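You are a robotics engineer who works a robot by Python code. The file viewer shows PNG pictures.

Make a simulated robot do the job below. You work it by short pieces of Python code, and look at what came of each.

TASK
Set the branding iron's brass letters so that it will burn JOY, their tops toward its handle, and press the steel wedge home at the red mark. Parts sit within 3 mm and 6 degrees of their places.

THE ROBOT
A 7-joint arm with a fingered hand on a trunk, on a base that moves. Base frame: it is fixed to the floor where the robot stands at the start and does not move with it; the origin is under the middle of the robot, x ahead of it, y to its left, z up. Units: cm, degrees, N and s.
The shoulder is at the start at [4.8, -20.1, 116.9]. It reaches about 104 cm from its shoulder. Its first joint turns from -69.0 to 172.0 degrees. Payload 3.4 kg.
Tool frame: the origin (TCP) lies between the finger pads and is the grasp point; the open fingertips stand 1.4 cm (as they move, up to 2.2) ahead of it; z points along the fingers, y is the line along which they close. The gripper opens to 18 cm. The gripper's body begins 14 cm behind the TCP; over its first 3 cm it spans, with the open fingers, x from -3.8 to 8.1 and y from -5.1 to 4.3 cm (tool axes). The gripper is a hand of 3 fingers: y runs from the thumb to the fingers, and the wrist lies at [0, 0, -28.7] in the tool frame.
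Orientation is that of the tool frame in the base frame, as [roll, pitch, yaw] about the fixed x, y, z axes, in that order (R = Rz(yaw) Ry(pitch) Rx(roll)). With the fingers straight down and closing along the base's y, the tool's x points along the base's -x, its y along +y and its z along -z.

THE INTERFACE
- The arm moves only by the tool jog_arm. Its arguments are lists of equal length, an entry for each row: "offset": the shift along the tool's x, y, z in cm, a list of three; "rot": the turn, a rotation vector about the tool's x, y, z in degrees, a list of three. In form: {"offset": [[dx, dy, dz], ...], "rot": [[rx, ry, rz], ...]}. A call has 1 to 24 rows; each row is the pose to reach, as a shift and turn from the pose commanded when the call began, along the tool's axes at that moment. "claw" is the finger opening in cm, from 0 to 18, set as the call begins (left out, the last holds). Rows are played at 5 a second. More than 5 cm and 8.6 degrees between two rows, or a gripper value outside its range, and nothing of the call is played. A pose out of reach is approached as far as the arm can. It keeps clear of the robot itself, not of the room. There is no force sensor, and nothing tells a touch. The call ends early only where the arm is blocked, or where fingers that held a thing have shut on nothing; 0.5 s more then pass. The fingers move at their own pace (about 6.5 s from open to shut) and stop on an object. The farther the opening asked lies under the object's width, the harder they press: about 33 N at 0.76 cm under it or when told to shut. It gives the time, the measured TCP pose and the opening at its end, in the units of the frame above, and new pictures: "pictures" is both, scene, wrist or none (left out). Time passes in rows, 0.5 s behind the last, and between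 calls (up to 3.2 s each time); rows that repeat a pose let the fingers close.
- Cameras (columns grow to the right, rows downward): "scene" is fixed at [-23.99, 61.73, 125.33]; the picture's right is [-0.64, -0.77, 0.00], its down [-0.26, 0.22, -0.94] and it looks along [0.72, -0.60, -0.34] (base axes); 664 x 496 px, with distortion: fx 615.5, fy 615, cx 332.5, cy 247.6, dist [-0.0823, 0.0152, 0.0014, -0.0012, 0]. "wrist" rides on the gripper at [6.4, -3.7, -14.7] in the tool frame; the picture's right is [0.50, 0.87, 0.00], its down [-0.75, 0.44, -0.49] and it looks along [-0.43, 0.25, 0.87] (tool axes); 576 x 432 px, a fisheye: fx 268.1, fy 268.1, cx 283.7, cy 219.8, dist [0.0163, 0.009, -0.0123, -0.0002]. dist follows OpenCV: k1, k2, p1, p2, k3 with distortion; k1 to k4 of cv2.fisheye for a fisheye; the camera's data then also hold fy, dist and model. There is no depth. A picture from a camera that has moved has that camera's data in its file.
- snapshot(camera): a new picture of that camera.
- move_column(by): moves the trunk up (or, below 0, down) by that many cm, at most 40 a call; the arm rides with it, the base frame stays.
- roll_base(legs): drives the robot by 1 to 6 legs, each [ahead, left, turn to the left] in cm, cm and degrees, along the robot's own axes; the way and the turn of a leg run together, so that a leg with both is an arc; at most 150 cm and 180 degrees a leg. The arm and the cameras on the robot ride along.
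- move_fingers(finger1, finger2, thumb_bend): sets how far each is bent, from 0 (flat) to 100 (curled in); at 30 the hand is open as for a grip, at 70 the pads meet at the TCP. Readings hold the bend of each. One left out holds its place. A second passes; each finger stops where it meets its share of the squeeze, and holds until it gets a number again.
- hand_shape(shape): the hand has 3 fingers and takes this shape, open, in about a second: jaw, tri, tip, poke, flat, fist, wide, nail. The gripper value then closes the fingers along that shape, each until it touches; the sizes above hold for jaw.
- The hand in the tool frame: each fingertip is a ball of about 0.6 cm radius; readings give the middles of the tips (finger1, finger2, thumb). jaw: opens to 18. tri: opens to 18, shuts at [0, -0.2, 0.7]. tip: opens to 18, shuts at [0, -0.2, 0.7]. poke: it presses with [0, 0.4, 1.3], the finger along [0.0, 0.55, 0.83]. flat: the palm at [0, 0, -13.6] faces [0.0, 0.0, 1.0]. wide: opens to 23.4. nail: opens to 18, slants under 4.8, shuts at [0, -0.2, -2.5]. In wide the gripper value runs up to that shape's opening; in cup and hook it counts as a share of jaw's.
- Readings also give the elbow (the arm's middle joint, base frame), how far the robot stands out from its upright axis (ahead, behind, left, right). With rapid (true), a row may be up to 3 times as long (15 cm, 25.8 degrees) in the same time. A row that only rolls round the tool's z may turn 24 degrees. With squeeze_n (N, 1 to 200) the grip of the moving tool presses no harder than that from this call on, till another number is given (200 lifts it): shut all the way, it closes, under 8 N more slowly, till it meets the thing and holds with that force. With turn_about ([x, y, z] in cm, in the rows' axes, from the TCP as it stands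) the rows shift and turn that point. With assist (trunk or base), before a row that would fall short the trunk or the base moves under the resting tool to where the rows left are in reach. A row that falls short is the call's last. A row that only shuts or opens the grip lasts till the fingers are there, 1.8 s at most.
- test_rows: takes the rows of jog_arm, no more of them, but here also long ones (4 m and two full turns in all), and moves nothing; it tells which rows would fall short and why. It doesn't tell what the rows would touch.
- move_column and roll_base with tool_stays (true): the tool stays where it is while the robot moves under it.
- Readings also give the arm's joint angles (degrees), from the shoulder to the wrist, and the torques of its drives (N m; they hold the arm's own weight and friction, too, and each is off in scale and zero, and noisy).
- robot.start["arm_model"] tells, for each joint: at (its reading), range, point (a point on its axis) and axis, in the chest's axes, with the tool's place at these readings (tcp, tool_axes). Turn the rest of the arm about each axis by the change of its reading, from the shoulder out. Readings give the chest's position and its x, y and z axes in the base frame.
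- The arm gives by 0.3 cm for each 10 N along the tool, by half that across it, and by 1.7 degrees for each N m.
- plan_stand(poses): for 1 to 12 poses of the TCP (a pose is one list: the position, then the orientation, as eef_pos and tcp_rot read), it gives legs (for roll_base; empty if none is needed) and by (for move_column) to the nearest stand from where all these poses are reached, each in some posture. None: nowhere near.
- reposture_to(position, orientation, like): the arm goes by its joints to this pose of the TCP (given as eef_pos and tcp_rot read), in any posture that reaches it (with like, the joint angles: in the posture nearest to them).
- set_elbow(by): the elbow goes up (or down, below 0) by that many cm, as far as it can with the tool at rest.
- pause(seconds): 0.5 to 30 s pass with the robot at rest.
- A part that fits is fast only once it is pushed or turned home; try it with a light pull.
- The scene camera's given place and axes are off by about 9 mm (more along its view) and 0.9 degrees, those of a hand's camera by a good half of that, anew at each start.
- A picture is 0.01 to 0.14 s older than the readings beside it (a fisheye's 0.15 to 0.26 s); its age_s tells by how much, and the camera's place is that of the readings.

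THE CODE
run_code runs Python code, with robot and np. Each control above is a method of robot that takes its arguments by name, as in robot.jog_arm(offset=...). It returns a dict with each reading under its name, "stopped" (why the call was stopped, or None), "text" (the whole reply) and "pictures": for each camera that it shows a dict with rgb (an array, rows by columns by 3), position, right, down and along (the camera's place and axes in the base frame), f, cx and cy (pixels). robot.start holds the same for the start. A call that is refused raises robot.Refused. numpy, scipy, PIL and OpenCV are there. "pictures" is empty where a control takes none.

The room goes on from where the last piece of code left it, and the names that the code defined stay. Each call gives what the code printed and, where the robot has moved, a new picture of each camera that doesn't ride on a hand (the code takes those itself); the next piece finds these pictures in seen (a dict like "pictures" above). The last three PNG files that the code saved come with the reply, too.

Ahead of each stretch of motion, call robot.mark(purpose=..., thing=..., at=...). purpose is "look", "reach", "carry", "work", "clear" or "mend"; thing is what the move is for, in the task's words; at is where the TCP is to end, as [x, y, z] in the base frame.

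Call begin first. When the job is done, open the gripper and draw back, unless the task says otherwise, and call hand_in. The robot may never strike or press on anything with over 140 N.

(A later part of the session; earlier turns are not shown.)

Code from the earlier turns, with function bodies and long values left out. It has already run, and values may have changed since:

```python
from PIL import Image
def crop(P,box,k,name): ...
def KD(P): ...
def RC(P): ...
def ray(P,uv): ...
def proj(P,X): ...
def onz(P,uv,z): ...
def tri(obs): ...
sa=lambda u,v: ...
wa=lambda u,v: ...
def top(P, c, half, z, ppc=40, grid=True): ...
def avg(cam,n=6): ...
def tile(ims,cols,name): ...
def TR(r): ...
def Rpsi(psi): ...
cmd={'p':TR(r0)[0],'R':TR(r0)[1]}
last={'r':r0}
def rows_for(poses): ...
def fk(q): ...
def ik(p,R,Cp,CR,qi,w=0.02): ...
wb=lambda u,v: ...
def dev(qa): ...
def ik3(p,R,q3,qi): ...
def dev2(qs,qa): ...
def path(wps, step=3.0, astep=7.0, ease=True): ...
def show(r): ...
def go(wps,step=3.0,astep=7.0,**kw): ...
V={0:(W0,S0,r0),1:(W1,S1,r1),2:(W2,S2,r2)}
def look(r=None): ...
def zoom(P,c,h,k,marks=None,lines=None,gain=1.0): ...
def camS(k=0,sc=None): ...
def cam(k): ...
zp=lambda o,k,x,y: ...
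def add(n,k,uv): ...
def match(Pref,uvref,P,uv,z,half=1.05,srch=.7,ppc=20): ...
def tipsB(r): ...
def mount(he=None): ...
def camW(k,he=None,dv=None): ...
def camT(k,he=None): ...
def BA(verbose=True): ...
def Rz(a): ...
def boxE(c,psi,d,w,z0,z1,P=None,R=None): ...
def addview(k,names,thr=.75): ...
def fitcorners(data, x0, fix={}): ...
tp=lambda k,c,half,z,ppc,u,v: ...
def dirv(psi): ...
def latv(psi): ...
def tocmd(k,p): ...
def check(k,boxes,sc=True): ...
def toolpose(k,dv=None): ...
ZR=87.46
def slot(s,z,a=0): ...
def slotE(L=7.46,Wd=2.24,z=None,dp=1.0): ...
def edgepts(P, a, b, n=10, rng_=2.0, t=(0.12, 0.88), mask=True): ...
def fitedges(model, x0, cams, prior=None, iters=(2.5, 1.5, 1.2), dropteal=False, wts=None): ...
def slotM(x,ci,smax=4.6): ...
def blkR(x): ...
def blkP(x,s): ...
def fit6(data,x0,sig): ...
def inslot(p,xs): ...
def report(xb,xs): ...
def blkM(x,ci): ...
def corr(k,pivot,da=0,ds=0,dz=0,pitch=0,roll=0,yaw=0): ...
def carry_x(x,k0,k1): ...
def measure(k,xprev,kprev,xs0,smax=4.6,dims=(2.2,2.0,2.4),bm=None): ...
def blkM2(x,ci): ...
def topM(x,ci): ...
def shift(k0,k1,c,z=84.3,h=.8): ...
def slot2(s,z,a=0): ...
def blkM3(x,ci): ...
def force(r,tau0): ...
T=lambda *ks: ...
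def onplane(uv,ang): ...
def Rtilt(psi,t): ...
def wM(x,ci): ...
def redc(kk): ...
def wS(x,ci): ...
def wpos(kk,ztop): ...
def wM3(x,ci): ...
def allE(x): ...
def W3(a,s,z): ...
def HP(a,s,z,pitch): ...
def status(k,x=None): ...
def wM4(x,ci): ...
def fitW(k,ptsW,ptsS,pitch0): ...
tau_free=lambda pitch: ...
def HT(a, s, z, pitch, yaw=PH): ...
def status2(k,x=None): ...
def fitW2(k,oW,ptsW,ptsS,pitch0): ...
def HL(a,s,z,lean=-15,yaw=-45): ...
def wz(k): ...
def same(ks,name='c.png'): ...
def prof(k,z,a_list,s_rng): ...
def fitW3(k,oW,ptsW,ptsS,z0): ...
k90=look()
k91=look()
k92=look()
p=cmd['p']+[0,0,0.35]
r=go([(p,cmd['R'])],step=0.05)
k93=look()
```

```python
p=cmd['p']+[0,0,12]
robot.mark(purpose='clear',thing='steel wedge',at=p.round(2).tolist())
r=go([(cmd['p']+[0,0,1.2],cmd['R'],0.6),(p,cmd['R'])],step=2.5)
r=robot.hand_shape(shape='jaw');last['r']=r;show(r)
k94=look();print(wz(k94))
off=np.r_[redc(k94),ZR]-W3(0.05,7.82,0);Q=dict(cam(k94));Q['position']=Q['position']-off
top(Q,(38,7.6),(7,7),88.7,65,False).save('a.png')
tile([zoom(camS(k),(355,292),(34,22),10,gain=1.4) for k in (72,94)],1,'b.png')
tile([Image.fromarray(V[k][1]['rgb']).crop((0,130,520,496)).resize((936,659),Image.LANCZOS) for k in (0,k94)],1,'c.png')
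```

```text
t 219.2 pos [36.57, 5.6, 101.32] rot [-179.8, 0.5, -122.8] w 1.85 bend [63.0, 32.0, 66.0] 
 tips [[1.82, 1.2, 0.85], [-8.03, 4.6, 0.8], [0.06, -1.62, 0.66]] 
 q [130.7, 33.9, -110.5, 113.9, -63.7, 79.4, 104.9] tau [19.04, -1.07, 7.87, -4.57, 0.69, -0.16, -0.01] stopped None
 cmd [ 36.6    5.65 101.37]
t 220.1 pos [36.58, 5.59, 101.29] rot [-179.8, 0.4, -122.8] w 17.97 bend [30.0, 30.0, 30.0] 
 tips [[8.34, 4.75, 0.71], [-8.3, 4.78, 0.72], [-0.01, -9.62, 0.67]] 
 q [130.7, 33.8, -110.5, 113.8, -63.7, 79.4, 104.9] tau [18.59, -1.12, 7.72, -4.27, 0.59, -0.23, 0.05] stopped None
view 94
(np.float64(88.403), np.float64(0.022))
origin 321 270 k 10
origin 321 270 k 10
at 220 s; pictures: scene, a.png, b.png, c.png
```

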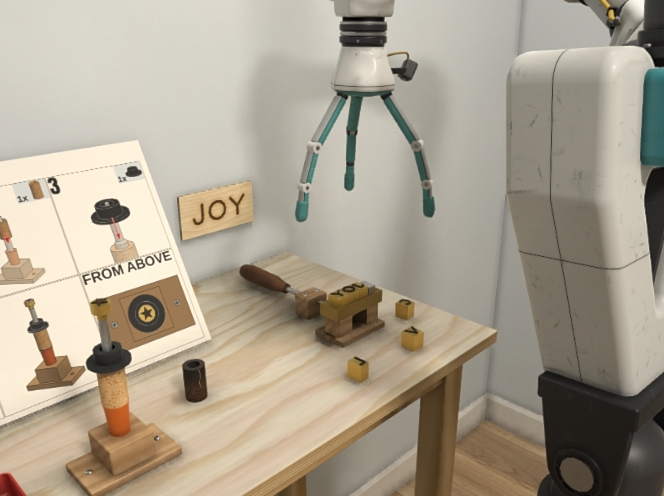

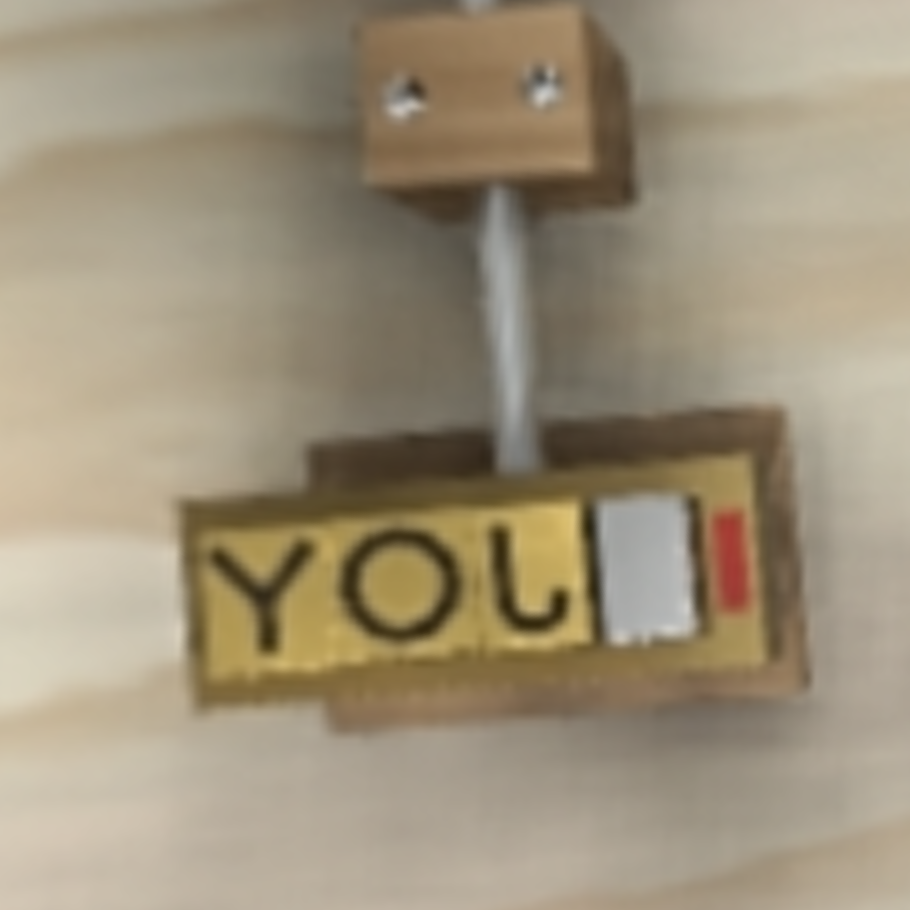

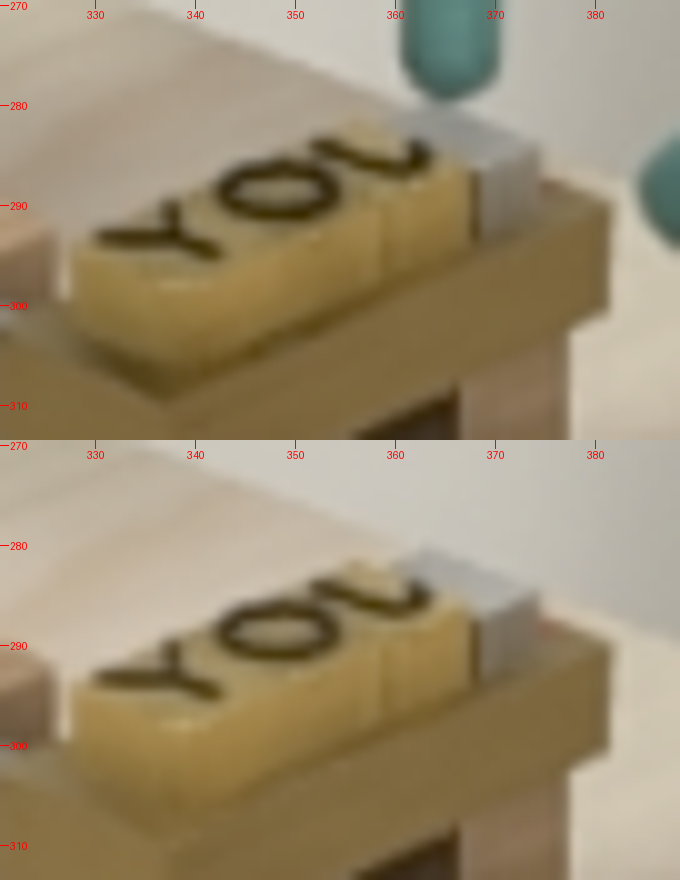

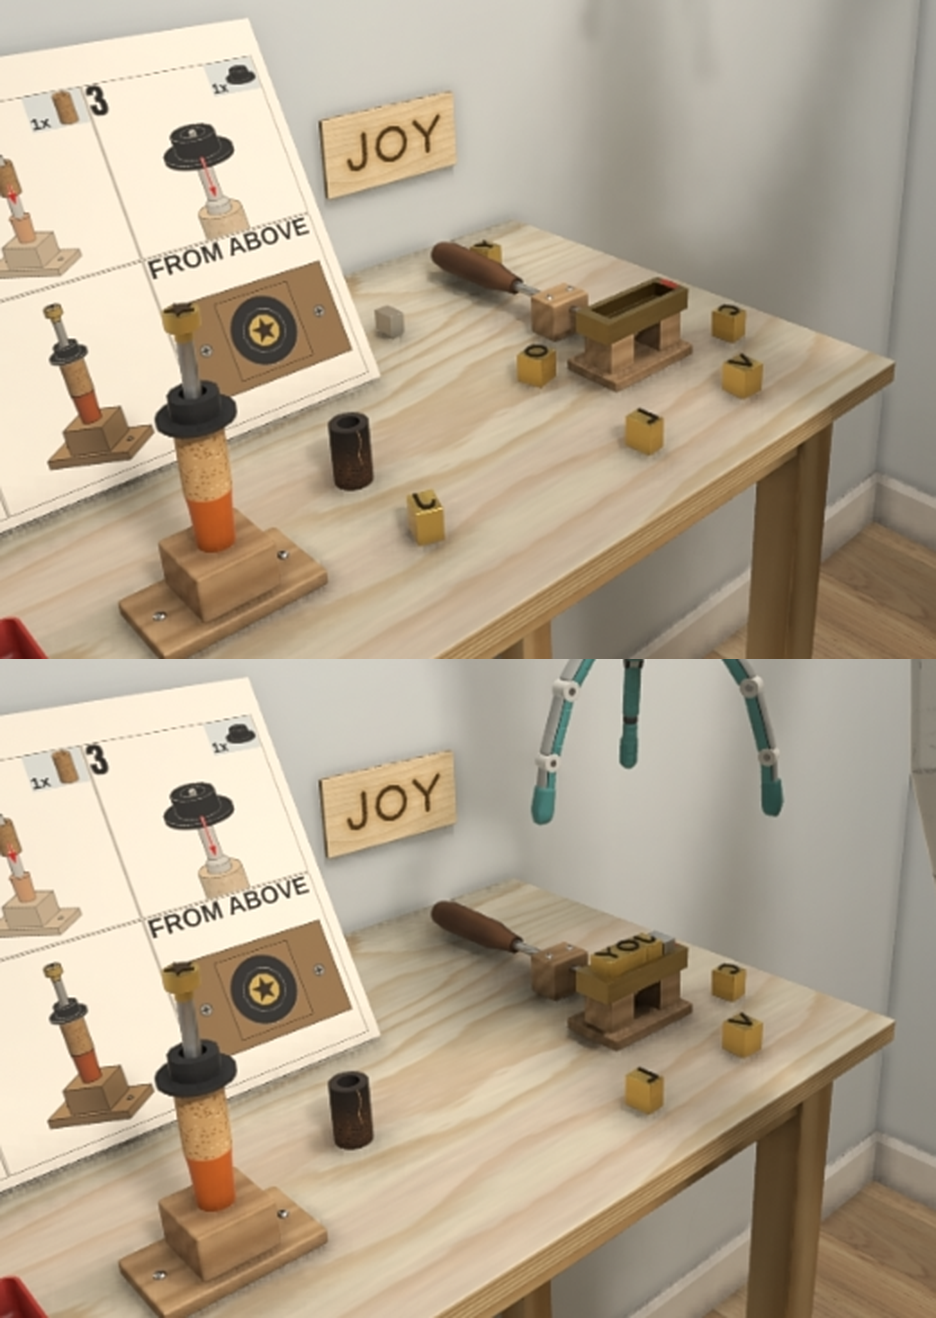

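Request:
hand_in()

```text
Handed in.
```

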